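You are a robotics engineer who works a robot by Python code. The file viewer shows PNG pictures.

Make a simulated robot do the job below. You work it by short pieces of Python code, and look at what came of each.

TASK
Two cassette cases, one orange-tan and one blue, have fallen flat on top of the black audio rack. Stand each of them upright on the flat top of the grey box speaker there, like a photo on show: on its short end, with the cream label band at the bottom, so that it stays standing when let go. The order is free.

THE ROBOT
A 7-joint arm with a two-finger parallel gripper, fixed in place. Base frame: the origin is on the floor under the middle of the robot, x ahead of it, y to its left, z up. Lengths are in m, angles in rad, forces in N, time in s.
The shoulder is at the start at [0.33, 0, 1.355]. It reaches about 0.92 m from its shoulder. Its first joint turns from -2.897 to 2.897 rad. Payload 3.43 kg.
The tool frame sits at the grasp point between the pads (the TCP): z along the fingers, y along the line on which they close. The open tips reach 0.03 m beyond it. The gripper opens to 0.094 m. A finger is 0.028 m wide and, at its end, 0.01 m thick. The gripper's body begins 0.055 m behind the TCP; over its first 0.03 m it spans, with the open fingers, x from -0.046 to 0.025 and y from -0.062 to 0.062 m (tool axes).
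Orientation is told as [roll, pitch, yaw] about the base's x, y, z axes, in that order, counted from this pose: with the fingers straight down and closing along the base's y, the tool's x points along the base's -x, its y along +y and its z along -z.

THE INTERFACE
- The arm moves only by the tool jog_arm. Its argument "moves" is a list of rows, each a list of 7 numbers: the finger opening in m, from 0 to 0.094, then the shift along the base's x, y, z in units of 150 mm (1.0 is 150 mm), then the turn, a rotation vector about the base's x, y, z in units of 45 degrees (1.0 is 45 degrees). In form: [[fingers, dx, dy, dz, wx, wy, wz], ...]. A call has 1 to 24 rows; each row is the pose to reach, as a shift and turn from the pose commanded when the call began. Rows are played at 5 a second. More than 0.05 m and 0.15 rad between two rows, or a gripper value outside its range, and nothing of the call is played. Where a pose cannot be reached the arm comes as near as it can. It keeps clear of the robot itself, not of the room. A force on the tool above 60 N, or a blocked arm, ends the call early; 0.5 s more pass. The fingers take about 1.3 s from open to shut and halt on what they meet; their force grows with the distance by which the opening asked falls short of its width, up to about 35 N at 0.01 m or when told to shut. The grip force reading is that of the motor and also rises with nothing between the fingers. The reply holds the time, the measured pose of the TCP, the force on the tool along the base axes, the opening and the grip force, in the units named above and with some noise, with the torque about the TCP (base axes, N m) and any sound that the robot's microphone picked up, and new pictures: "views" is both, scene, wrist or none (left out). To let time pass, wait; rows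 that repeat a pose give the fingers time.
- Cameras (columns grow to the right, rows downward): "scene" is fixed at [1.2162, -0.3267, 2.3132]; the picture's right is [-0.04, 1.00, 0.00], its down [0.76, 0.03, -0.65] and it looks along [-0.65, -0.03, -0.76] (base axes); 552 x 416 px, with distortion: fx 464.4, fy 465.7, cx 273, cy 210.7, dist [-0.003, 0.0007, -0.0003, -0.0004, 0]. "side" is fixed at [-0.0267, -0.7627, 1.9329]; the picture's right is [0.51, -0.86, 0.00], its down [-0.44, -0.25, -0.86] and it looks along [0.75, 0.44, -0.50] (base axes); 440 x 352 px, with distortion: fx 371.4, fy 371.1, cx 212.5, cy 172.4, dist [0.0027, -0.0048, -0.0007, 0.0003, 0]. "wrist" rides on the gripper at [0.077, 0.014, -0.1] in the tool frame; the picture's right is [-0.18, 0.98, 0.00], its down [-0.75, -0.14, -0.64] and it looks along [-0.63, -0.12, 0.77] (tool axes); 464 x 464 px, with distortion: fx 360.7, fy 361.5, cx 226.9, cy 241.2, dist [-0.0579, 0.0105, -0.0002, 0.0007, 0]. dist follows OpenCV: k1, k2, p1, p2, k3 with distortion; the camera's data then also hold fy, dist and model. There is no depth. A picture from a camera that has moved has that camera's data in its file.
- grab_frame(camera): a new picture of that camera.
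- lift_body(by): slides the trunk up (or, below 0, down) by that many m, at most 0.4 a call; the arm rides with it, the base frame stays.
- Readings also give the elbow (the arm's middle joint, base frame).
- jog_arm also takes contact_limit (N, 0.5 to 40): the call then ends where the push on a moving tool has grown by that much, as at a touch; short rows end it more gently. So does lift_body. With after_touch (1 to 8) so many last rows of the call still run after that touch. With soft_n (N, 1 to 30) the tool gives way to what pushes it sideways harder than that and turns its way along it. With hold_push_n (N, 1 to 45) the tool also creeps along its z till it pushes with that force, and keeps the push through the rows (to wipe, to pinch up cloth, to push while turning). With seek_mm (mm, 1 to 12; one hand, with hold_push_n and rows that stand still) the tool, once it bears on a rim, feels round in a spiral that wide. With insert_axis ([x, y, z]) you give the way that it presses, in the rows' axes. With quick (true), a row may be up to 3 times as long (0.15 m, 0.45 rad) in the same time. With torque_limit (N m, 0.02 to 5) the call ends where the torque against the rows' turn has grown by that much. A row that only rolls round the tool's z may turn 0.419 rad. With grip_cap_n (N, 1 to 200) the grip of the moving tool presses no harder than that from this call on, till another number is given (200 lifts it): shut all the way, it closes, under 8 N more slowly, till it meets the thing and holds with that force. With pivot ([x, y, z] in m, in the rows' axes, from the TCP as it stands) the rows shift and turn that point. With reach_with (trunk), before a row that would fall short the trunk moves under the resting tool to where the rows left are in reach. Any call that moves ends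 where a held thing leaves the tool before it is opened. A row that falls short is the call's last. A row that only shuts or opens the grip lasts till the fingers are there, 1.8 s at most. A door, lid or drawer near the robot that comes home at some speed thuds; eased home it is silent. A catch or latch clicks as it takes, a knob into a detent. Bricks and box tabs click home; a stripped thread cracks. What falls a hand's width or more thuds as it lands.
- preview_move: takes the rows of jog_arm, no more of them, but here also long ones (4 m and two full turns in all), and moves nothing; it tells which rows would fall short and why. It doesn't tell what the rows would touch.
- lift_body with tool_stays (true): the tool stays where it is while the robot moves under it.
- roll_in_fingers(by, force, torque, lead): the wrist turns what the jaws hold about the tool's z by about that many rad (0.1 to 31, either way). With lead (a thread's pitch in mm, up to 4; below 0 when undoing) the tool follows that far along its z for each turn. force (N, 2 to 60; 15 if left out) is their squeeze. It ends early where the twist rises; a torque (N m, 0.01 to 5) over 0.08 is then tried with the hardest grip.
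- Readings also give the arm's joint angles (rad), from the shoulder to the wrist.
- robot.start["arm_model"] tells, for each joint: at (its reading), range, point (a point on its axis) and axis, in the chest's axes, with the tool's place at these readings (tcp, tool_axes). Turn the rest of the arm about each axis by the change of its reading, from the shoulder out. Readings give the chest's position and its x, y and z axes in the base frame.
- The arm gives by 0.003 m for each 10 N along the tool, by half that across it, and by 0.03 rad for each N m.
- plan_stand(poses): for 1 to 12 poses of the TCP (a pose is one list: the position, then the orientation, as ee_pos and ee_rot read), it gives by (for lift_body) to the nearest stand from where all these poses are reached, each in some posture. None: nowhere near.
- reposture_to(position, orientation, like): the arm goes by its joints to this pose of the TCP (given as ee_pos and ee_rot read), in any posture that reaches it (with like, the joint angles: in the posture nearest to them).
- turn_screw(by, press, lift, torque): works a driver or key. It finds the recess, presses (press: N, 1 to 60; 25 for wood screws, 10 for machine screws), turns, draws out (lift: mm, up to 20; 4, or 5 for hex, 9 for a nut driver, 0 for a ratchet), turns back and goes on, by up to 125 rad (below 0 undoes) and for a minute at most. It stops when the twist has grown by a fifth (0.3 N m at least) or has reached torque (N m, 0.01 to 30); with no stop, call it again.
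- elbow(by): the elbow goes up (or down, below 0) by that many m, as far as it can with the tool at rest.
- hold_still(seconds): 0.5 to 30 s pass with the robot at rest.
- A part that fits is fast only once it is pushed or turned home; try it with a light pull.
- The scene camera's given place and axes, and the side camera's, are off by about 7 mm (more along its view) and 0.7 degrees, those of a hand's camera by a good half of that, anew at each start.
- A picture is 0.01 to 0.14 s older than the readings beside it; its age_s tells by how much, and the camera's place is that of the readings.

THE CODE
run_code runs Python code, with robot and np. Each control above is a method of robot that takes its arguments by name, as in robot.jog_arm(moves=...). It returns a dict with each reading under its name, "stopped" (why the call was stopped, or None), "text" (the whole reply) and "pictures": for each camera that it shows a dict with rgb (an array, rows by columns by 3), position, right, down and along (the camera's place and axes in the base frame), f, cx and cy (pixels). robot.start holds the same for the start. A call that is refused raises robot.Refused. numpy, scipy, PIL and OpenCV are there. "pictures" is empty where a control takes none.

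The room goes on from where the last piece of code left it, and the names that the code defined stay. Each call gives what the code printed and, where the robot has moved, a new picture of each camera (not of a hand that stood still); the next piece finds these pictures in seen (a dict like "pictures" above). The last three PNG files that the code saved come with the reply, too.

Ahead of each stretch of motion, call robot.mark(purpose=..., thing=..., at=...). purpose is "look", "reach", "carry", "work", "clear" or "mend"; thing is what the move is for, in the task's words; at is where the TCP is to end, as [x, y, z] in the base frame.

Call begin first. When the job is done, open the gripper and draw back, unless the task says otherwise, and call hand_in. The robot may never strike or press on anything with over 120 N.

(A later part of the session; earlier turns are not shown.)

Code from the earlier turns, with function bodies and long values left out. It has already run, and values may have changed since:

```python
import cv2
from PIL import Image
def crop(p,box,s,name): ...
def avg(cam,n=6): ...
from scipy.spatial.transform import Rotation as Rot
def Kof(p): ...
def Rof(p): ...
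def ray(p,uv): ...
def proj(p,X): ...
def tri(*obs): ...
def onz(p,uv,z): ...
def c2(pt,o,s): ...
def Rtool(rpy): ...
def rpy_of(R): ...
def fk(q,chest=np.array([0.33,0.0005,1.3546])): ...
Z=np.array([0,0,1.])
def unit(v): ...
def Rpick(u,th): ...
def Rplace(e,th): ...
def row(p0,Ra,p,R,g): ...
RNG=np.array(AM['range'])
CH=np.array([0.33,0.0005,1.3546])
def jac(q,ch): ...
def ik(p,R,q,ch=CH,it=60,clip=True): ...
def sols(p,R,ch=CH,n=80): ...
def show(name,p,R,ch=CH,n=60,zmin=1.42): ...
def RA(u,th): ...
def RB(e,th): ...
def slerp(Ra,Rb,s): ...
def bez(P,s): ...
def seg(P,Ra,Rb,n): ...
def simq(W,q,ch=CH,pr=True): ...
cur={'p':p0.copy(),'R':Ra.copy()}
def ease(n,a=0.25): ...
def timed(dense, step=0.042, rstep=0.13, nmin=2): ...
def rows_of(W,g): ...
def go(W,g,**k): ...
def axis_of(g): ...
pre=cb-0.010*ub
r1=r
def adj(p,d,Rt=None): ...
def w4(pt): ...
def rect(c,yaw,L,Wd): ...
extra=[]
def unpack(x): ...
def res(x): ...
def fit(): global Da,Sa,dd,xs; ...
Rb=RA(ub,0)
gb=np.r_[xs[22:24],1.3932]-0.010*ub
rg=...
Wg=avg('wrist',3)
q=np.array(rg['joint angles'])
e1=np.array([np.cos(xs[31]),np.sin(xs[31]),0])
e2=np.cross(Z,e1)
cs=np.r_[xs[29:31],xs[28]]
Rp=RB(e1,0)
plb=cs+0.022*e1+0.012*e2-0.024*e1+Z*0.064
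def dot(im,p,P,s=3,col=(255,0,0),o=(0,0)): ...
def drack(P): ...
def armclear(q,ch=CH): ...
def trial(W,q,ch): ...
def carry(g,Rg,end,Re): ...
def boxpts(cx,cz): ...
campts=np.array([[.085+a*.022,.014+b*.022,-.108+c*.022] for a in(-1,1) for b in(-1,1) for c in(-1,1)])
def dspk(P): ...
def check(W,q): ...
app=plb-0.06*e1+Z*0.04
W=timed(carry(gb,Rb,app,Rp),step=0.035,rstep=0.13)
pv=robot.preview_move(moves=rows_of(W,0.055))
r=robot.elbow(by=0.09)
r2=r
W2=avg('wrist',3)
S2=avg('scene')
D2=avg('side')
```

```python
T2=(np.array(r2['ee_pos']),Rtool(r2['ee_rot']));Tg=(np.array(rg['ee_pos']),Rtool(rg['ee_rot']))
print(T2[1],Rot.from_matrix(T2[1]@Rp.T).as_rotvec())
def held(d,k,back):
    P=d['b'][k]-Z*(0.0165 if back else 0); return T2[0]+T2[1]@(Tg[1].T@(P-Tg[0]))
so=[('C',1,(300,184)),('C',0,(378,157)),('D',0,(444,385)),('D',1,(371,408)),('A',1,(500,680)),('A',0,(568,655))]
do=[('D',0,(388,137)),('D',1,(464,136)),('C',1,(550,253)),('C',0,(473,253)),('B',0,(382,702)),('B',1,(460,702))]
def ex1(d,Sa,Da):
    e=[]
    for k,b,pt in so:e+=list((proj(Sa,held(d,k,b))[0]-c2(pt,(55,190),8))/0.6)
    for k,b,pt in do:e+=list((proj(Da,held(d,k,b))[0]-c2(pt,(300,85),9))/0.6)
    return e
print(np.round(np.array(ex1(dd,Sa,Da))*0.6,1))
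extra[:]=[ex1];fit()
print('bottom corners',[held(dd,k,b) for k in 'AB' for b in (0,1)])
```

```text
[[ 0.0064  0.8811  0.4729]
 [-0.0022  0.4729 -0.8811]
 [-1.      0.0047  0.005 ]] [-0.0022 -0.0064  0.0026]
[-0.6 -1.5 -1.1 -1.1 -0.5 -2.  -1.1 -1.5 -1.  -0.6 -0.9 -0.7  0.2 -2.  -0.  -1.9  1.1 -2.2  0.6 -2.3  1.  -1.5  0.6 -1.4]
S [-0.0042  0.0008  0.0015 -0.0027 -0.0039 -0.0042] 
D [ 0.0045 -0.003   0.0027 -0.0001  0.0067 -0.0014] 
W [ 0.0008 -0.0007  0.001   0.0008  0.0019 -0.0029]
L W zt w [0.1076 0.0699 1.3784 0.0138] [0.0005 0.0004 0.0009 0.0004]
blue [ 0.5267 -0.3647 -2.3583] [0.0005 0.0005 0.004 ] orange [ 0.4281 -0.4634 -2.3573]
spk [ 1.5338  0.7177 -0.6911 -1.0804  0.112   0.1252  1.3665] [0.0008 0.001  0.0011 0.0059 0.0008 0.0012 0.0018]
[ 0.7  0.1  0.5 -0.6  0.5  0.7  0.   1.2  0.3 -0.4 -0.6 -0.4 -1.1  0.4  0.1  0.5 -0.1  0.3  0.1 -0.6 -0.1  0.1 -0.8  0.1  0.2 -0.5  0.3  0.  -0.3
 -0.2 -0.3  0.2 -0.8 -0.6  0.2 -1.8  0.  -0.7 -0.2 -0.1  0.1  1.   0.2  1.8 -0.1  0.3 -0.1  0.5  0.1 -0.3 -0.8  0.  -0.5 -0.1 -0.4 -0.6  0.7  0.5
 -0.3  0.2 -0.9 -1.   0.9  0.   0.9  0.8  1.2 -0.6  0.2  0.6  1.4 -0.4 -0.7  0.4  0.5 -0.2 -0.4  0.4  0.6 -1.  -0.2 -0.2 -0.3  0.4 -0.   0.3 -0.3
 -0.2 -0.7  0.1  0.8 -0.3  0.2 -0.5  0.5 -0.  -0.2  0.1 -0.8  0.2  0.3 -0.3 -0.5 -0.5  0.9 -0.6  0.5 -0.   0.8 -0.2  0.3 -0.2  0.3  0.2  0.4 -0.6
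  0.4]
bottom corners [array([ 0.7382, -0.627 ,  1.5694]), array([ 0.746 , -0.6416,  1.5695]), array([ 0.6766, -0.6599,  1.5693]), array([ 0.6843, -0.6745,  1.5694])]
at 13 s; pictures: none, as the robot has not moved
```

```python
e1=np.array([np.cos(xs[31]),np.sin(xs[31]),0]);e2=np.cross(Z,e1);cs=np.r_[xs[29:31],xs[28]]
Rp=RB(e1,0)
plb=cs+0.022*e1+0.012*e2-0.023*e1+Z*0.064
h=plb+Z*0.005
W=timed([(cur['p'],cur['R'])]+seg([cur['p'],plb+Z*0.035,h],cur['R'],Rp,40),step=0.015)
check(W,np.array(r['joint angles']))
robot.mark(purpose='carry',thing='blue cassette case',at=[float(v) for v in plb])
r=go(W,0.055)
print('arm clearance',armclear(np.array(r['joint angles'])))
if not r['stopped'] and armclear(np.array(r['joint angles']))>0.02 and abs(r['contact_force'][2])<3:
    r=go([(h-Z*0.0008*i,Rp) for i in range(1,13)],0.055,contact_limit=2.0)
```

```text
[ 0.702 -0.636  1.634] arm 0.104 cass-spk 0.037 cass-rack 0.209 cam-spk 0.086 cam-rack 0.166 0.0
[ 0.708 -0.646  1.633] arm 0.098 cass-spk 0.036 cass-rack 0.208 cam-spk 0.074 cam-rack 0.165 0.0
[ 0.714 -0.658  1.631] arm 0.091 cass-spk 0.033 cass-rack 0.206 cam-spk 0.061 cam-rack 0.163 0.0
[ 0.72  -0.669  1.627] arm 0.083 cass-spk 0.029 cass-rack 0.202 cam-spk 0.048 cam-rack 0.159 0.0
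[ 0.725 -0.679  1.619] arm 0.075 cass-spk 0.021 cass-rack 0.194 cam-spk 0.037 cam-rack 0.151 0.0
[ 0.728 -0.684  1.608] arm 0.067 cass-spk 0.010 cass-rack 0.183 cam-spk 0.032 cam-rack 0.140 0.0
[ 0.728 -0.685  1.603] arm 0.064 cass-spk 0.005 cass-rack 0.178 cam-spk 0.031 cam-rack 0.135 0.0
time_s: 14.8
ee_pos: [0.7276, -0.6837, 1.6014]
ee_rot: [2.453, -1.564, 2.751]
contact_force: [0.5, 0.1, 0.4]
moment: [-0.02, -0.03, 0.0]
finger_gap: 0.0693
finger_force: 22.4
joint angles: [1.599, 1.843, -1.431, 1.227, 0.436, -0.771, 1.265]
elbow: [0.3577, -0.3591, 1.4559]
joints allow a turn about the tool's z of: [3.84, -0.873]
trunk travel left (down, up): [-0.55, 0.06]
chest position: [0.33, 0.0005, 1.3555]
chest axes: [[1.0, 0.0, -0.0002], [0.0, 1.0, 0.0001], [0.0002, -0.0001, 1.0]]
arm clearance 0.044081353288075706
time_s: 15.9
ee_pos: [0.728, -0.6838, 1.6011]
ee_rot: [2.276, -1.563, 2.932]
contact_force: [0.1, 0.1, 1.2]
moment: [-0.01, -0.11, 0.02]
finger_gap: 0.0693
finger_force: 22.1
joint angles: [1.597, 1.841, -1.429, 1.225, 0.435, -0.771, 1.265]
elbow: [0.3587, -0.356, 1.4576]
joints allow a turn about the tool's z of: [3.84, -1.047]
trunk travel left (down, up): [-0.551, 0.059]
chest position: [0.33, 0.0006, 1.3555]
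chest axes: [[1.0, 0.0, -0.0001], [0.0, 1.0, 0.0001], [0.0001, -0.0001, 1.0]]
stopped in row 3: the force on the tool changed by as much as was asked; the commanded pose now lies on the row's line, as far along as the tool got
at 16 s; pictures: scene, wrist, side
```

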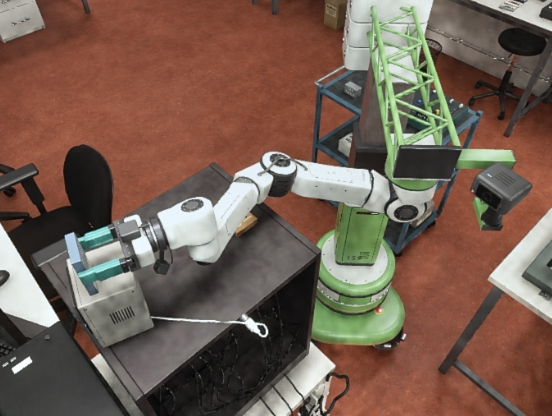

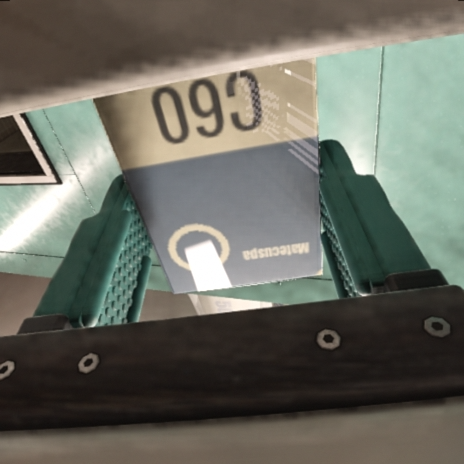

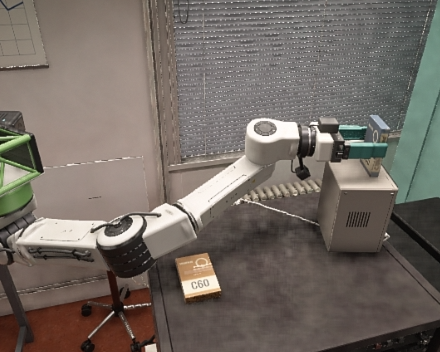

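```python
rh=robot.hold_still(seconds=0.6);print(rh['text'])
R3=Rtool(rh['ee_rot']);print('tool x',R3[:,0],'lean along e1,e2',R3[:,0]@e1,R3[:,0]@e2)
W3=avg('wrist',3);S3=avg('scene');D3=avg('side')
crop(S3,(50,215,170,335),8,'b.png');crop(D3,(300,100,410,220),9,'c.png')
```

```text
time_s: 16.5
ee_pos: [0.7287, -0.6842, 1.6016]
ee_rot: [2.779, -1.566, 2.429]
contact_force: [0.1, 0.7, 1.8]
mean force: [-0.08, -0.12, 1.74]
moment: [0.01, -0.14, 0.01]
finger_gap: 0.0693
finger_force: 22.8
joint angles: [1.597, 1.843, -1.431, 1.225, 0.44, -0.771, 1.26]
elbow: [0.3599, -0.355, 1.4639]
trunk travel left (down, up): [-0.551, 0.059]
chest position: [0.33, 0.0006, 1.3555]
chest axes: [[1.0, 0.0, -0.0001], [0.0, 1.0, 0.0001], [0.0001, -0.0001, 1.0]]
tool x [ 0.0036 -0.0031 -1.    ] lean along e1,e2 0.004475566335677229 0.0017244942136032562
at 16 s; pictures: scene, wrist, side, b.png, c.png
```

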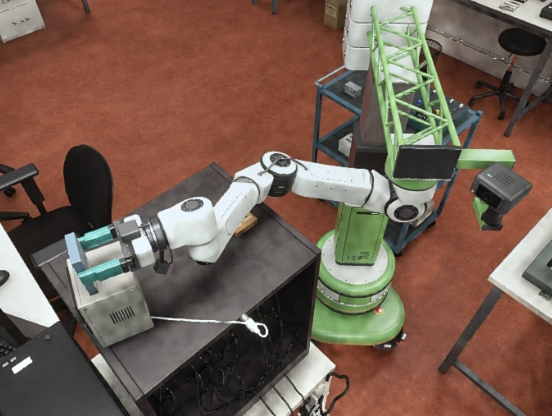

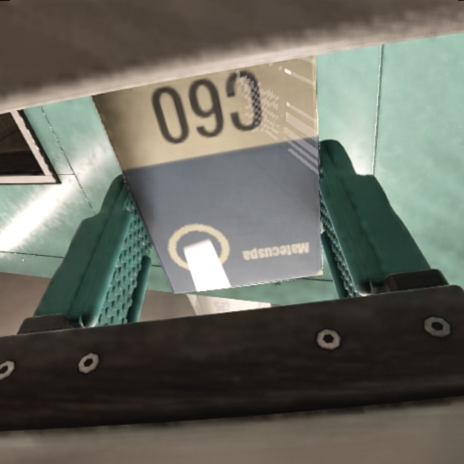

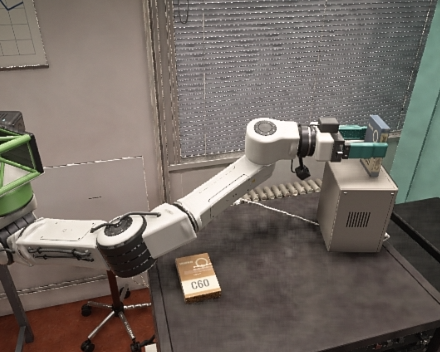

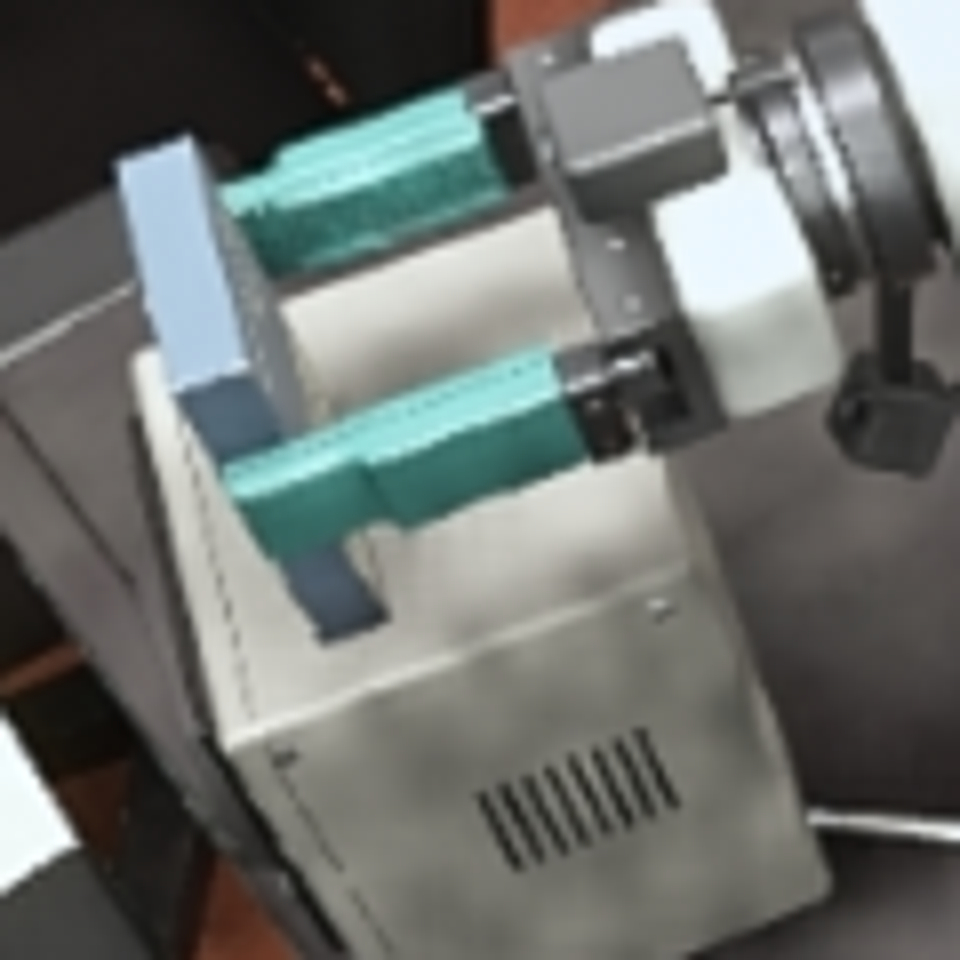

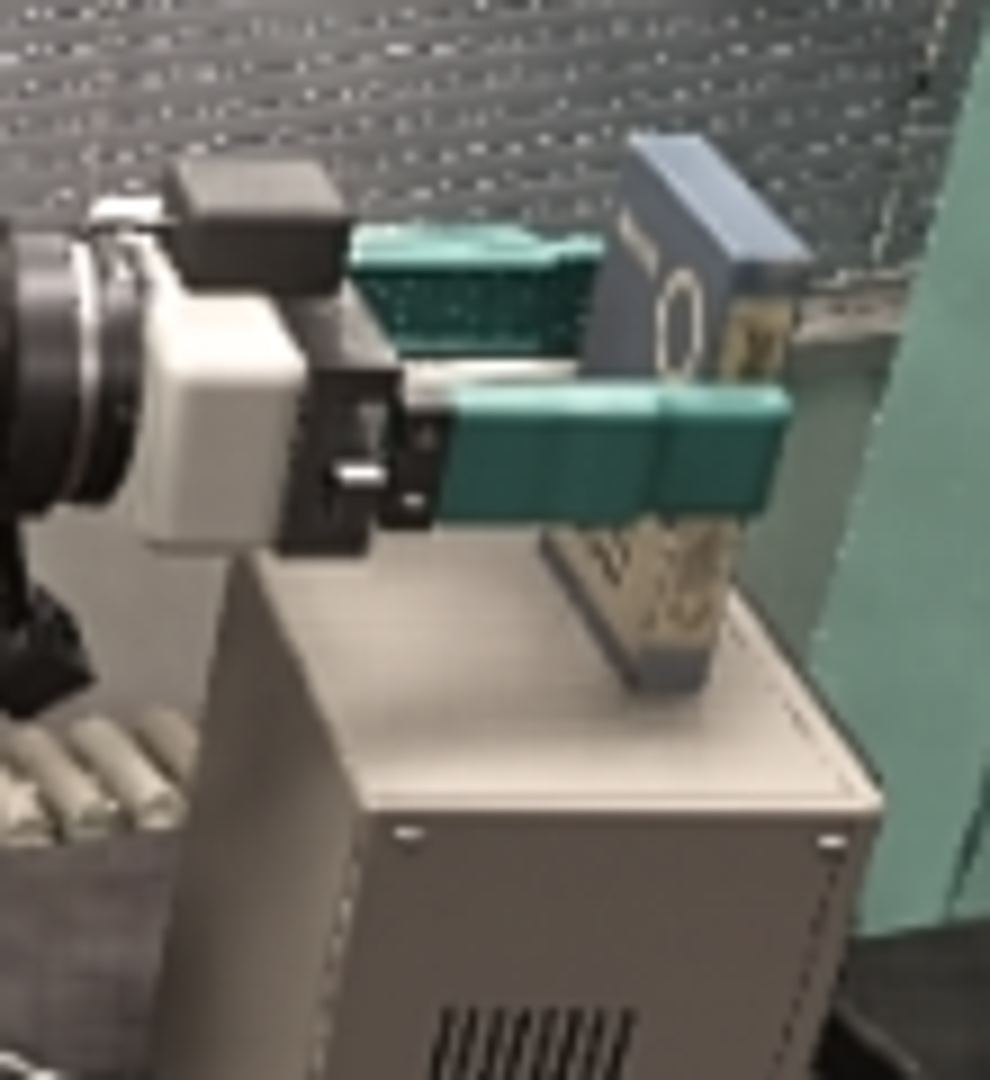

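```python
cur['p']=h-Z*0.0015;cur['R']=Rp.copy(); pb_end=cur['p'].copy()
back=cur['p']-0.06*e1+Z*0.02
robot.mark(purpose='clear',thing='blue cassette case',at=[float(v) for v in back])
r=go([(cur['p'],Rp)],0.094)
if r['finger_gap']>0.09:
    W=timed([(cur['p'],cur['R'])]+seg([cur['p'],cur['p']-0.035*e1+Z*0.003,back],Rp,Rp,30),step=0.016)
    r=go(W,0.094); r4=r
```

```text
time_s: 17.4
ee_pos: [0.7278, -0.6843, 1.6005]
ee_rot: [2.749, -1.567, 2.457]
contact_force: [-0.1, -0.9, 0.3]
mean force: [0.53, 0.0, 0.61]
moment: [0.01, -0.01, 0.02]
finger_gap: 0.0941
finger_force: 0.2
joint angles: [1.599, 1.841, -1.431, 1.227, 0.438, -0.771, 1.26]
elbow: [0.3561, -0.356, 1.4569]
joints allow a turn about the tool's z of: [3.84, -1.047]
trunk travel left (down, up): [-0.551, 0.059]
chest position: [0.33, 0.0005, 1.3555]
chest axes: [[1.0, 0.0, -0.0001], [0.0, 1.0, 0.0001], [0.0001, -0.0001, 1.0]]
time_s: 18.7
ee_pos: [0.6996, -0.6313, 1.6217]
ee_rot: [2.789, -1.565, 2.417]
contact_force: [0.1, 0.6, -0.4]
moment: [0.0, -0.01, 0.02]
finger_gap: 0.0941
finger_force: 0.0
joint angles: [1.73, 1.878, -1.361, 1.491, 0.464, -0.923, 1.293]
elbow: [0.3102, -0.3515, 1.4734]
joints allow a turn about the tool's z of: [3.84, -0.698]
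trunk travel left (down, up): [-0.551, 0.059]
chest position: [0.33, 0.0005, 1.3554]
chest axes: [[1.0, 0.0, -0.0001], [0.0, 1.0, 0.0001], [0.0001, -0.0001, 1.0]]
at 19 s; pictures: scene, wrist, side
```

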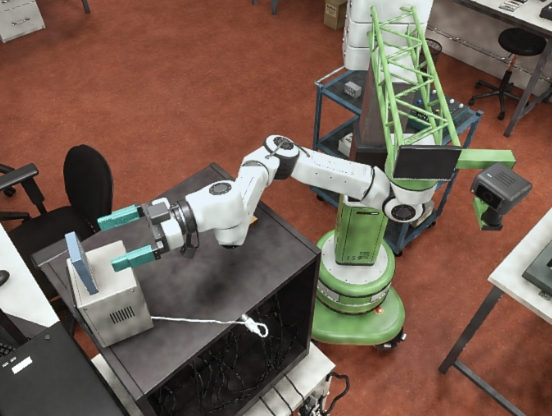

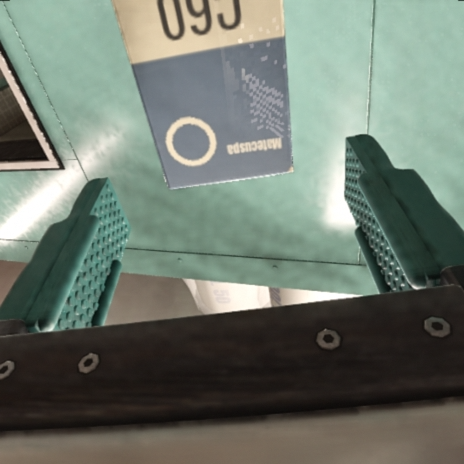

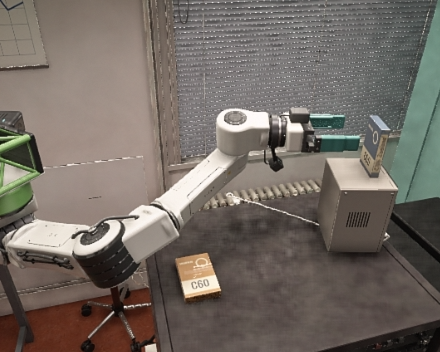

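```python
mid=RNG.mean(1);half=(RNG[:,1]-RNG[:,0])/2
def ik2(p,R,q,par):
    k,n=par
    _,_,_,J=jac(q,CH);N=np.linalg.svd(J)[2][-1]
    s=(q-mid)/half;g=-np.sign(s)*np.abs(s)**n/half
    q=np.clip(q+k*N*(N@g),RNG[:,0],RNG[:,1])
    return ik(p,R,q)
def run(W,q,par):
    out=[]
    for p,R in W:
        q,e,pts=ik2(p,R,q,par);out.append((q,pts[3],e))
    return out
qa=np.array([1.63,1.728,-1.129,1.459,0.415,-1.037,1.033]);qb=np.array([1.759,2.009,-1.482,1.475,0.532,-0.845,1.417]);qc=np.array([1.599,1.843,-1.431,1.227,0.436,-0.771,1.265]);qd=np.array(r4['joint angles'])
data=[(np.array(r1['joint angles']),timed([(pre,Rb)]+seg([pre,gb+Z*0.03,gb],Rb,Rb,40),step=0.014),np.array(rg['joint angles'])),
(np.array(rg['joint angles']),timed(carry(gb,Rb,app,Rp),step=0.035),qa),
(qb,timed([(app,Rp)]+seg([app,plb+Z*0.035,h],Rp,Rp,40),step=0.015),qc),
(qc,timed([(pb_end,Rp)]+seg([pb_end,pb_end-0.035*e1,back],Rp,Rp,30),step=0.016),qd)]
best=[]
for n in [1,3,5,9]:
    for k in [0,0.03,0.1,0.2,0.4,0.8]:
        er=[run(W_,qs,(k,n))[-1][1][2]-fk(qe)[2][3][2] for qs,W_,qe in data];best.append((np.linalg.norm(er),k,n,np.round(er,3)))
best.sort(key=lambda b:b[0]);print(*best[:5],sep='\n');par=best[0][1:3]
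uo=np.array([np.cos(xs[27]),np.sin(xs[27]),0]);Ro=RA(uo,0)
go_=np.r_[xs[25:27],1.3932]-0.010*uo;preo=go_+Z*0.055
Wn=timed([(cur['p'],cur['R'])]+seg([back,back-0.12*e1,preo+Z*0.12,preo],Rp,Ro,100),step=0.04,rstep=0.135)
o=run(Wn,qd,par)
for (p,R),(q_,el,e) in zip(Wn,o):
    tips=p+np.array([[a*.014,b*.06,.03] for a in(-1,1) for b in (-1,1)])@R.T
    print(np.round(p,3),np.round(q_,2),np.round(el,3),'arm %.3f tips-spk %.3f cam-rack %.3f'%(armclear(q_),dspk(tips).min(),drack(p+campts@R.T).min()),round(e,4))
print(robot.preview_move(moves=rows_of(Wn+[(go_,Ro)],0.094))['text'])
```

```text
(np.float64(0.015092600598345256), 0.2, 9, array([ 0.005,  0.004,  0.013, -0.004]))
(np.float64(0.017881003910999452), 0.1, 5, array([-0.01 ,  0.001,  0.014, -0.006]))
(np.float64(0.018792933592010466), 0.2, 5, array([-0.004, -0.012,  0.003, -0.014]))
(np.float64(0.019115318856349227), 0.4, 9, array([ 0.014, -0.008,  0.003, -0.01 ]))
(np.float64(0.02298233891253902), 0.1, 9, array([-0.004,  0.012,  0.019, -0.   ]))
[ 0.697 -0.628  1.621] [ 1.74  1.89 -1.36  1.51  0.5  -0.92  1.26] [ 0.306 -0.351  1.478] arm 0.075 tips-spk 0.073 cam-rack 0.154 0.0
[ 0.693 -0.621  1.621] [ 1.77  1.9  -1.34  1.54  0.56 -0.91  1.21] [ 0.296 -0.348  1.483] arm 0.083 tips-spk 0.070 cam-rack 0.155 0.0
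[ 0.686 -0.611  1.621] [ 1.82  1.92 -1.33  1.59  0.65 -0.89  1.13] [ 0.28  -0.343  1.491] arm 0.096 tips-spk 0.066 cam-rack 0.156 0.0
[ 0.676 -0.598  1.619] [ 1.88  1.95 -1.31  1.64  0.78 -0.86  1.02] [ 0.26  -0.335  1.502] arm 0.115 tips-spk 0.065 cam-rack 0.159 0.0
[ 0.662 -0.583  1.617] [ 1.96  1.99 -1.28  1.7   0.95 -0.82  0.87] [ 0.237 -0.322  1.517] arm 0.140 tips-spk 0.074 cam-rack 0.163 0.0
[ 0.645 -0.568  1.614] [ 2.04  2.03 -1.24  1.74  1.15 -0.8   0.69] [ 0.215 -0.307  1.531] arm 0.167 tips-spk 0.085 cam-rack 0.167 0.0
[ 0.626 -0.553  1.609] [ 2.1   2.06 -1.19  1.77  1.36 -0.81  0.47] [ 0.197 -0.295  1.54 ] arm 0.188 tips-spk 0.093 cam-rack 0.172 0.0
[ 0.607 -0.54   1.603] [ 2.15  2.06 -1.12  1.77  1.55 -0.87  0.26] [ 0.183 -0.287  1.542] arm 0.202 tips-spk 0.102 cam-rack 0.177 0.0
[ 0.587 -0.527  1.597] [ 2.18  2.04 -1.06  1.77  1.7  -0.98  0.06] [ 0.172 -0.283  1.539] arm 0.208 tips-spk 0.113 cam-rack 0.182 0.0
[ 0.566 -0.515  1.589] [ 2.2   2.02 -1.    1.75  1.81 -1.09 -0.1 ] [ 0.164 -0.282  1.534] arm 0.211 tips-spk 0.125 cam-rack 0.186 0.0
[ 0.546 -0.504  1.58 ] [ 2.21  2.   -0.95  1.73  1.89 -1.22 -0.24] [ 0.158 -0.281  1.53 ] arm 0.213 tips-spk 0.137 cam-rack 0.191 0.0
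[ 0.526 -0.494  1.57 ] [ 2.22  1.99 -0.92  1.71  1.96 -1.33 -0.36] [ 0.154 -0.28   1.526] arm 0.215 tips-spk 0.148 cam-rack 0.194 0.0
[ 0.508 -0.486  1.558] [ 2.22  1.98 -0.9   1.7   2.01 -1.45 -0.46] [ 0.152 -0.28   1.524] arm 0.215 tips-spk 0.161 cam-rack 0.197 0.0
[ 0.49  -0.478  1.546] [ 2.23  1.97 -0.89  1.69  2.05 -1.55 -0.56] [ 0.15  -0.281  1.521] arm 0.215 tips-spk 0.174 cam-rack 0.199 0.0
[ 0.475 -0.471  1.532] [ 2.23  1.97 -0.89  1.68  2.08 -1.65 -0.64] [ 0.15  -0.282  1.519] arm 0.213 tips-spk 0.188 cam-rack 0.199 0.0
[ 0.461 -0.466  1.517] [ 2.22  1.96 -0.91  1.68  2.09 -1.74 -0.73] [ 0.15  -0.283  1.517] arm 0.211 tips-spk 0.202 cam-rack 0.198 0.0
[ 0.45  -0.462  1.501] [ 2.22  1.96 -0.93  1.69  2.1  -1.81 -0.8 ] [ 0.152 -0.285  1.516] arm 0.207 tips-spk 0.214 cam-rack 0.195 0.0
[ 0.442 -0.459  1.485] [ 2.21  1.96 -0.96  1.71  2.1  -1.87 -0.87] [ 0.155 -0.288  1.514] arm 0.202 tips-spk 0.223 cam-rack 0.190 0.0
[ 0.438 -0.457  1.471] [ 2.2   1.96 -1.    1.72  2.1  -1.91 -0.93] [ 0.158 -0.29   1.514] arm 0.198 tips-spk 0.229 cam-rack 0.184 0.0
[ 0.436 -0.457  1.46 ] [ 2.19  1.96 -1.03  1.73  2.09 -1.93 -0.97] [ 0.161 -0.292  1.514] arm 0.194 tips-spk 0.232 cam-rack 0.179 0.0
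[ 0.435 -0.456  1.452] [ 2.18  1.97 -1.06  1.74  2.09 -1.94 -1.  ] [ 0.164 -0.293  1.515] arm 0.192 tips-spk 0.234 cam-rack 0.175 0.0
[ 0.435 -0.456  1.448] [ 2.18  1.98 -1.08  1.74  2.09 -1.94 -1.02] [ 0.166 -0.292  1.517] arm 0.192 tips-spk 0.234 cam-rack 0.173 0.0
every row is in reach
at 19 s; pictures: scene, wrist, side
```

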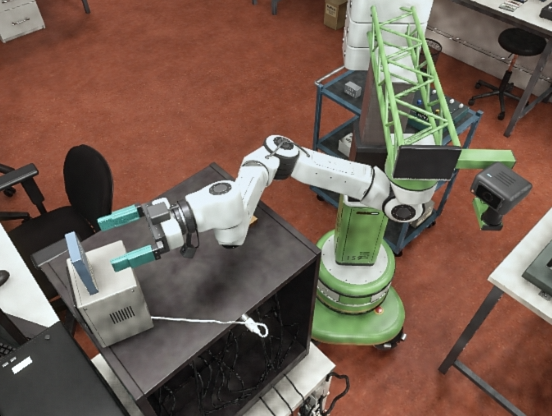

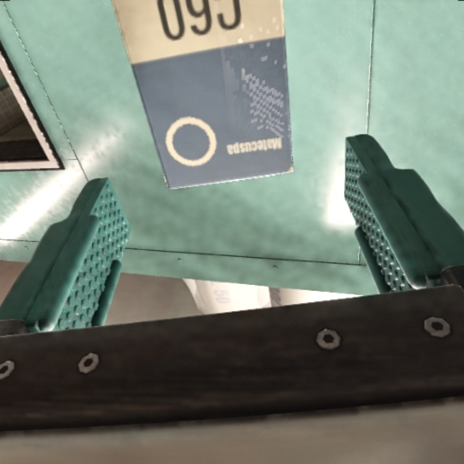

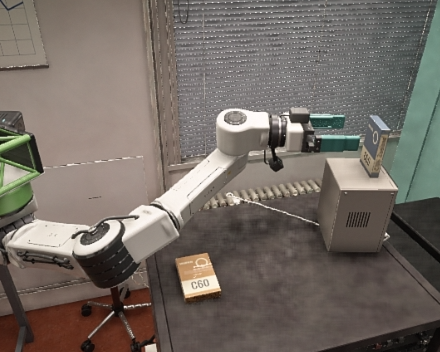

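```python
robot.mark(purpose='reach',thing='orange-tan cassette case',at=[float(v) for v in go_])
r=go(Wn,0.094);r5=r
W5=avg('wrist',4);crop(W5,(80,0,400,260),4,'a.png')
T5=(np.array(r5['ee_pos']),Rtool(r5['ee_rot']));W5a=adj(W5,dd['W'],T5[1])
for k in 'ABCD':print(k,(proj(W5a,dd['o'][k])[0]+.5-[80,0])*4)
```

```text
time_s: 23.4
ee_pos: [0.4354, -0.457, 1.4486]
ee_rot: [0.002, 0.004, 0.781]
contact_force: [-0.3, -0.3, 0.5]
moment: [-0.01, 0.0, -0.02]
finger_gap: 0.0941
finger_force: 0.0
joint angles: [2.183, 1.983, -1.086, 1.749, 2.093, -1.932, -1.016]
elbow: [0.1683, -0.2924, 1.5211]
joints allow a turn about the tool's z of: [0.524, -1.92]
trunk travel left (down, up): [-0.551, 0.059]
chest position: [0.33, 0.0006, 1.3555]
chest axes: [[1.0, 0.0, -0.0001], [0.0, 1.0, 0.0001], [0.0001, -0.0001, 1.0]]
A [839.1149 -79.8715]
B [152.0323  75.661 ]
C [421.1553 903.2381]
D [902.4762 829.6976]
at 23 s; pictures: scene, wrist, side, a.png
```

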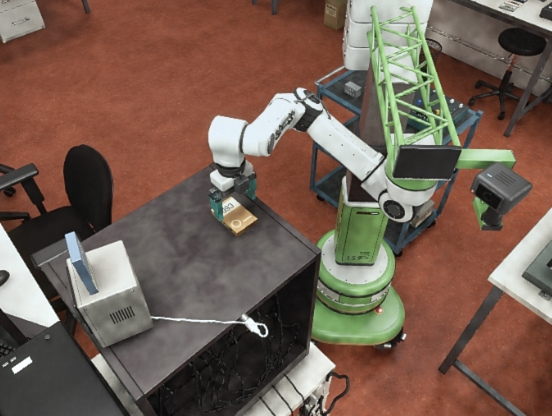

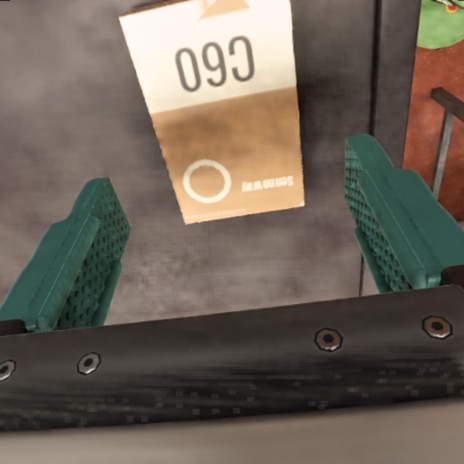

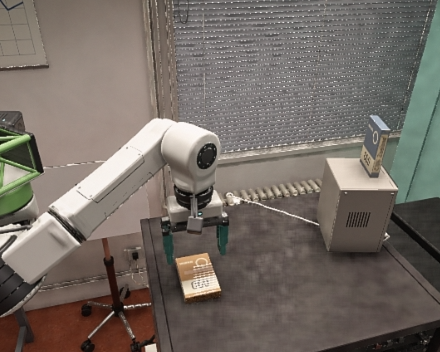

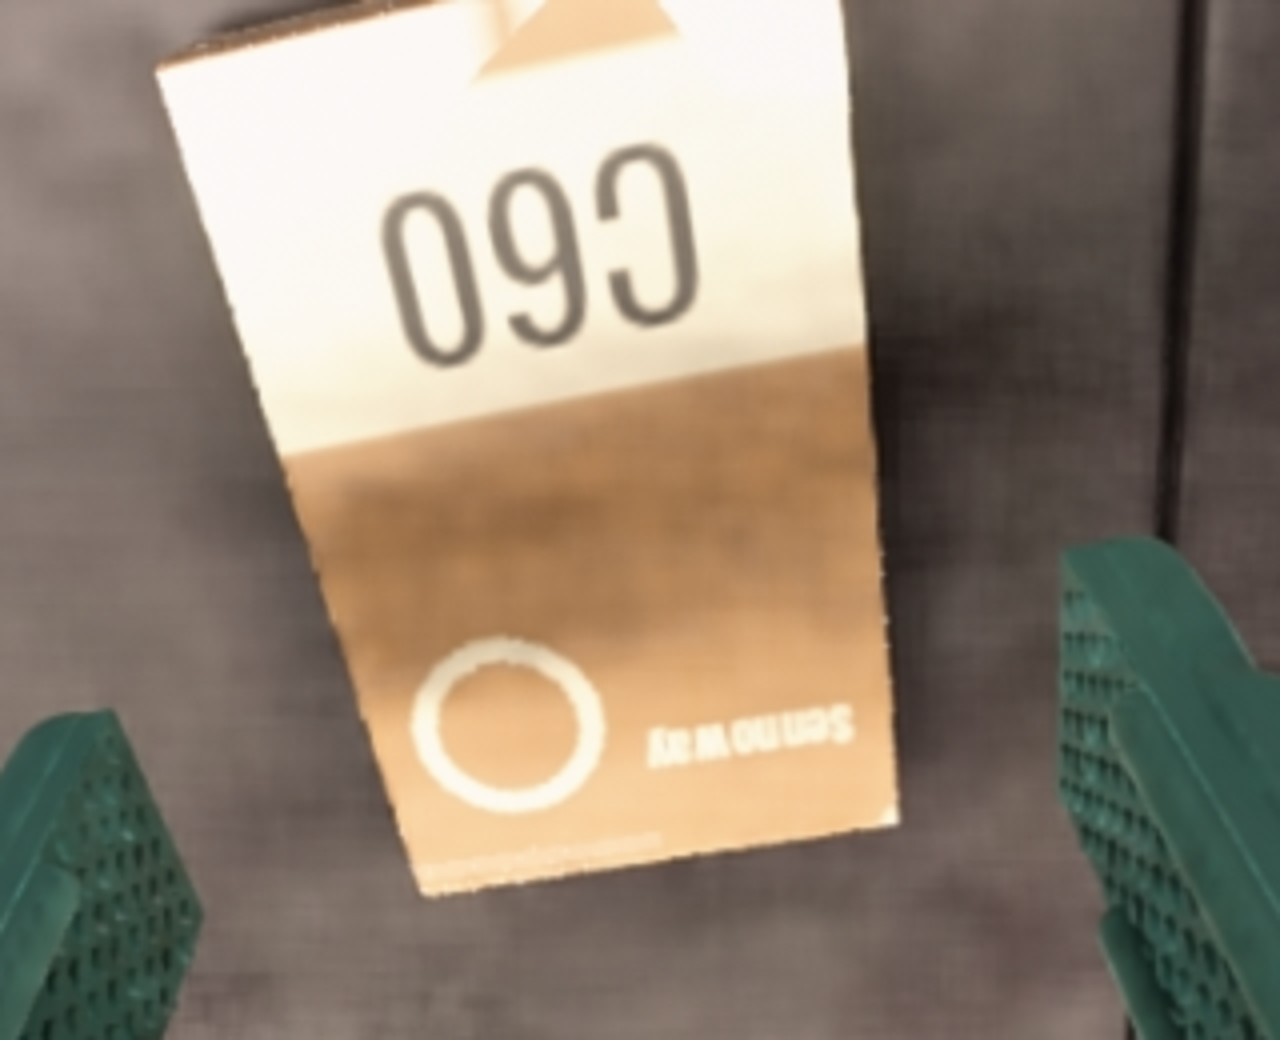

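```python
go_=go_+0.0008*uo
robot.mark(purpose='reach',thing='orange-tan cassette case',at=[float(v) for v in go_])
W=timed([(cur['p'],cur['R'])]+seg([cur['p'],go_+Z*0.03,go_],cur['R'],Ro,40),step=0.014)
r=go(W,0.094)
if not r['stopped'] and abs(r['contact_force'][2])<4:
    r=go([(go_,Ro)],0.055,grip_cap_n=25); rg2=r
Wg2=avg('wrist',3)
```

```text
time_s: 24.9
ee_pos: [0.4351, -0.457, 1.3943]
ee_rot: [0.002, 0.003, 0.778]
contact_force: [0.1, 0.2, -0.5]
moment: [0.02, 0.02, 0.03]
finger_gap: 0.0941
finger_force: 0.0
joint angles: [2.211, 1.904, -1.147, 1.871, 2.028, -1.852, -0.983]
elbow: [0.1516, -0.296, 1.493]
joints allow a turn about the tool's z of: [1.047, -2.094]
trunk travel left (down, up): [-0.551, 0.059]
chest position: [0.3299, 0.0006, 1.3559]
chest axes: [[1.0, 0.0, -0.0001], [0.0, 1.0, 0.0001], [0.0001, -0.0001, 1.0]]
time_s: 26.2
ee_pos: [0.4354, -0.4567, 1.3939]
ee_rot: [-0.001, 0.004, 0.788]
contact_force: [-0.4, 0.8, -0.2]
mean force: [0.15, 0.05, 0.18]
moment: [-0.05, 0.02, 0.01]
finger_gap: 0.0693
finger_force: 22.7
joint angles: [2.21, 1.901, -1.143, 1.873, 2.026, -1.855, -0.988]
elbow: [0.1495, -0.2949, 1.49]
joints allow a turn about the tool's z of: [1.047, -2.094]
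trunk travel left (down, up): [-0.551, 0.059]
chest position: [0.3299, 0.0006, 1.3559]
chest axes: [[1.0, 0.0, -0.0001], [0.0, 1.0, 0.0001], [0.0001, -0.0001, 1.0]]
at 26 s; pictures: scene, wrist, side
```

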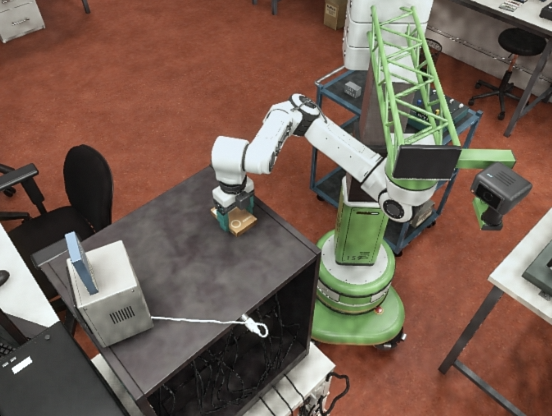

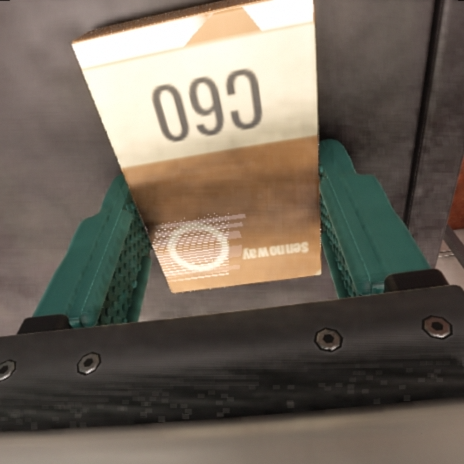

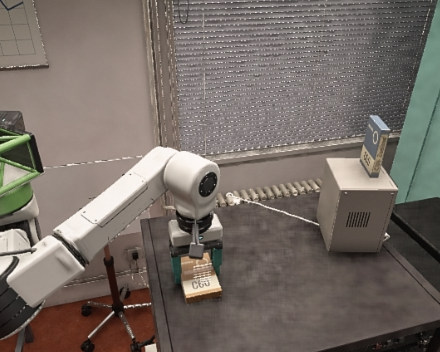

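```python
q=np.array(rg2['joint angles'])
csz=cs+Z*0.003
plo=cs-0.022*e1-0.012*e2-0.023*e1;plo[2]=1.6012
ho=plo+Z*0.004
bluec=pb_end+0.023*e1
def dblue(P):
    P=np.atleast_2d(P)-bluec;return np.sqrt(np.maximum(abs(P@e1)-.0085,0)**2+np.maximum(abs(P@e2)-.035,0)**2+np.maximum(P[:,2]-.045,0)**2)
def dense_box():
    return np.array([[.01+a*.054,b*.035,.023+c*.0085] for a in np.linspace(-1,1,7) for b in np.linspace(-1,1,5) for c in(-1,1)]+[[a*.014,b*.05,.03] for a in(-1,1) for b in(-1,1)])
DB=dense_box()
def report(W,q,full=False):
    o=run(W,q,par);M=[]
    for (p,R),(q_,el,e) in zip(W,o):
        B=p+DB@R.T;C=p+campts@R.T
        M.append([armclear(q_),dspk(B).min(),dblue(B).min(),dspk(C).min(),e])
        if full:print(np.round(p,3),np.round(q_,2),np.round(el,3),np.round(M[-1],3))
    M=np.array(M);return np.round(M.min(0)[:4],3),np.round(M[-1],3),np.round(o[-1][1],3),o[-1][0]
def carry2(fr,P1,P2,end):
    a=go_+Z*0.025;P=[a,P1,P2,end+Z*0.05,end]
    return [(go_,Ro)]+seg([go_,a],Ro,Ro,10)+[(bez(P,s),slerp(Ro,Rp,fr(s))) for s in np.linspace(0,1,101)[1:]]
sst=lambda s:s*s*(3-2*s)
for nm,fr in [('even',lambda s:sst(min(1,s/0.9))),('early',lambda s:sst(min(1,s/0.6))),('vearly',lambda s:sst(min(1,s/0.4)))]:
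  for off in [0,0.08,-0.08]:
    W=timed(carry2(fr,go_+Z*0.17+off*e2,ho-0.13*e1+Z*0.06+off*e2,ho),step=0.042,rstep=0.14)
    print(nm,off,len(W),*report(W,q))
```

```text
even 0 23 [0.02  0.007 0.027 0.075] [0.02  0.007 0.027 0.075 0.   ] [ 0.322 -0.365  1.426] [ 1.6881  1.7298 -1.2229  1.4382  0.4056 -0.9332  1.1132]
even 0.08 24 [0.014 0.007 0.027 0.075] [0.014 0.007 0.027 0.075 0.   ] [ 0.325 -0.366  1.422] [ 1.6801  1.7164 -1.2039  1.4369  0.3995 -0.9415  1.0934]
even -0.08 23 [0.027 0.007 0.027 0.075] [0.027 0.007 0.027 0.075 0.   ] [ 0.32  -0.365  1.43 ] [ 1.6958  1.7432 -1.2415  1.4395  0.4115 -0.9248  1.1328]
early 0 26 [0.028 0.007 0.027 0.075] [0.028 0.007 0.027 0.075 0.   ] [ 0.319 -0.364  1.431] [ 1.6971  1.7456 -1.2448  1.4397  0.4125 -0.9234  1.1363]
early 0.08 26 [0.031 0.007 0.027 0.075] [0.031 0.007 0.027 0.075 0.   ] [ 0.318 -0.364  1.434] [ 1.7016  1.7538 -1.2561  1.4404  0.416  -0.9182  1.1483]
early -0.08 26 [0.026 0.007 0.027 0.075] [0.026 0.007 0.027 0.075 0.   ] [ 0.32  -0.365  1.43 ] [ 1.6946  1.7412 -1.2387  1.4393  0.4106 -0.9261  1.1299]
vearly 0 28 [0.02  0.007 0.027 0.075] [0.02  0.007 0.027 0.075 0.   ] [ 0.322 -0.365  1.426] [ 1.6881  1.7297 -1.2227  1.4382  0.4056 -0.9333  1.113 ]
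vearly 0.08 28 [0.029 0.007 0.027 0.075] [0.029 0.007 0.027 0.075 0.   ] [ 0.318 -0.364  1.433] [ 1.6994  1.7498 -1.2505  1.44    0.4143 -0.9207  1.1424]
vearly -0.08 29 [0.012 0.007 0.027 0.075] [0.012 0.007 0.027 0.075 0.   ] [ 0.326 -0.367  1.42 ] [ 1.677   1.7112 -1.1965  1.4364  0.397  -0.9447  1.0857]
at 26 s; pictures: none, as the robot has not moved
```

```python
ho=plo+Z*0.015
def carry3(fr,P1,P2,end):
    a=go_+Z*0.025;P=[a,P1,P2,end+Z*0.03-0.02*e1,end]
    return [(go_,Ro)]+seg([go_,a],Ro,Ro,10)+[(bez(P,s),slerp(Ro,Rp,fr(s))) for s in np.linspace(0,1,101)[1:]]
W=timed(carry3(lambda s:sst(min(1,s/0.78)),go_+Z*0.17-0.02*e2,ho-0.13*e1+Z*0.05-0.03*e2,ho),step=0.042,rstep=0.14)
print(len(W));mn,last,el,qq=report(W,q,True)
pv=robot.preview_move(moves=rows_of(W,0.055));print(pv['text'])
if len(W)<=24 and pv['text'].startswith('every') and mn[0]>0.025 and mn[1]>0.014 and mn[2]>0.024:
    robot.mark(purpose='carry',thing='orange-tan cassette case',at=[float(v) for v in plo])
    r=go(W,0.055);r6=r;print('arm clearance',armclear(np.array(r['joint angles'])))
    W6=avg('wrist',3);S6=avg('scene');D6=avg('side')
    crop(S6,(50,205,170,325),8,'b.png');crop(D6,(300,95,410,215),9,'c.png')
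    Image.fromarray(np.hstack([cv2.resize(w['rgb'][:320,50:350],None,fx=3,fy=3,interpolation=cv2.INTER_CUBIC) for w in (Wg2,W6)])).save('a.png')
```

```text
24
[ 0.435 -0.457  1.402] [ 2.21  1.92 -1.14  1.85  2.04 -1.86 -1.  ] [ 0.152 -0.295  1.496] [0.183 0.244 0.322 0.291 0.   ]
[ 0.435 -0.457  1.417] [ 2.21  1.95 -1.12  1.82  2.07 -1.88 -1.01] [ 0.156 -0.293  1.506] [0.189 0.244 0.322 0.291 0.   ]
[ 0.434 -0.459  1.438] [ 2.2   1.98 -1.1   1.76  2.09 -1.9  -1.02] [ 0.16  -0.289  1.518] [0.196 0.243 0.321 0.292 0.   ]
[ 0.437 -0.464  1.467] [ 2.19  2.01 -1.07  1.69  2.12 -1.9  -1.02] [ 0.166 -0.285  1.529] [0.203 0.236 0.314 0.294 0.   ]
[ 0.445 -0.471  1.494] [ 2.18  2.03 -1.04  1.61  2.13 -1.87 -0.97] [ 0.17  -0.283  1.538] [0.209 0.222 0.3   0.297 0.   ]
[ 0.456 -0.479  1.516] [ 2.18  2.04 -1.01  1.56  2.13 -1.81 -0.9 ] [ 0.173 -0.282  1.541] [0.212 0.207 0.284 0.299 0.   ]
[ 0.467 -0.487  1.534] [ 2.17  2.04 -0.98  1.54  2.12 -1.75 -0.83] [ 0.173 -0.282  1.541] [0.212 0.192 0.269 0.3   0.   ]
[ 0.479 -0.494  1.549] [ 2.17  2.03 -0.95  1.53  2.09 -1.67 -0.74] [ 0.172 -0.283  1.539] [0.212 0.177 0.255 0.3   0.   ]
[ 0.49  -0.502  1.561] [ 2.18  2.02 -0.93  1.54  2.06 -1.59 -0.64] [ 0.169 -0.284  1.535] [0.211 0.166 0.241 0.297 0.   ]
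[ 0.502 -0.51   1.573] [ 2.18  2.   -0.92  1.56  2.01 -1.49 -0.54] [ 0.167 -0.286  1.53 ] [0.209 0.156 0.228 0.293 0.   ]
[ 0.514 -0.518  1.583] [ 2.18  1.98 -0.91  1.6   1.95 -1.39 -0.43] [ 0.164 -0.287  1.525] [0.206 0.149 0.213 0.287 0.   ]
[ 0.526 -0.526  1.592] [ 2.18  1.97 -0.91  1.64  1.87 -1.29 -0.3 ] [ 0.162 -0.289  1.519] [0.203 0.143 0.2   0.279 0.   ]
[ 0.538 -0.534  1.6  ] [ 2.18  1.95 -0.93  1.69  1.78 -1.19 -0.16] [ 0.161 -0.291  1.514] [0.199 0.139 0.187 0.269 0.   ]
[ 0.55  -0.543  1.608] [ 2.18  1.94 -0.96  1.73  1.66 -1.09  0.  ] [ 0.162 -0.294  1.51 ] [0.194 0.133 0.174 0.257 0.   ]
[ 0.563 -0.551  1.615] [ 2.17  1.94 -1.    1.76  1.51 -1.    0.19] [ 0.165 -0.298  1.507] [0.186 0.123 0.163 0.243 0.   ]
[ 0.576 -0.561  1.621] [ 2.14  1.93 -1.04  1.79  1.33 -0.93  0.4 ] [ 0.172 -0.304  1.502] [0.176 0.11  0.152 0.228 0.   ]
[ 0.59  -0.571  1.626] [ 2.1   1.91 -1.09  1.79  1.13 -0.91  0.61] [ 0.184 -0.313  1.495] [0.158 0.093 0.142 0.21  0.   ]
[ 0.604 -0.582  1.631] [ 2.04  1.88 -1.12  1.78  0.93 -0.93  0.8 ] [ 0.203 -0.326  1.483] [0.134 0.076 0.129 0.191 0.   ]
[ 0.621 -0.594  1.634] [ 1.95  1.84 -1.15  1.74  0.73 -0.97  0.97] [ 0.229 -0.34   1.47 ] [0.105 0.059 0.113 0.168 0.   ]
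[ 0.639 -0.609  1.636] [ 1.86  1.81 -1.17  1.66  0.57 -1.01  1.09] [ 0.26  -0.351  1.457] [0.078 0.044 0.092 0.142 0.   ]
[ 0.659 -0.627  1.635] [ 1.78  1.79 -1.2   1.56  0.49 -1.    1.13] [ 0.29  -0.358  1.451] [0.059 0.037 0.066 0.114 0.   ]
[ 0.674 -0.642  1.63 ] [ 1.73  1.79 -1.22  1.48  0.47 -0.96  1.12] [ 0.308 -0.36   1.448] [0.049 0.032 0.045 0.093 0.   ]
[ 0.683 -0.652  1.622] [ 1.7   1.78 -1.23  1.44  0.45 -0.93  1.12] [ 0.319 -0.362  1.443] [0.04  0.024 0.033 0.081 0.   ]
[ 0.686 -0.657  1.616] [ 1.69  1.76 -1.24  1.42  0.44 -0.92  1.12] [ 0.322 -0.363  1.438] [0.034 0.018 0.027 0.075 0.   ]
every row is in reach
time_s: 31.6
ee_pos: [0.6863, -0.6581, 1.6176]
ee_rot: [-0.983, -1.565, -0.092]
contact_force: [-0.5, 0.4, -0.4]
moment: [0.04, 0.02, -0.05]
finger_gap: 0.0693
finger_force: 21.8
joint angles: [1.667, 1.721, -1.175, 1.419, 0.421, -0.948, 1.049]
elbow: [0.33, -0.3662, 1.4264]
joints allow a turn about the tool's z of: [3.84, -1.396]
trunk travel left (down, up): [-0.551, 0.059]
chest position: [0.3307, 0.0003, 1.3559]
chest axes: [[1.0, 0.0, -0.0001], [0.0, 1.0, 0.0001], [0.0001, -0.0001, 1.0]]
arm clearance 0.01673510474477544
at 32 s; pictures: scene, wrist, side, b.png, c.png, a.png
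```

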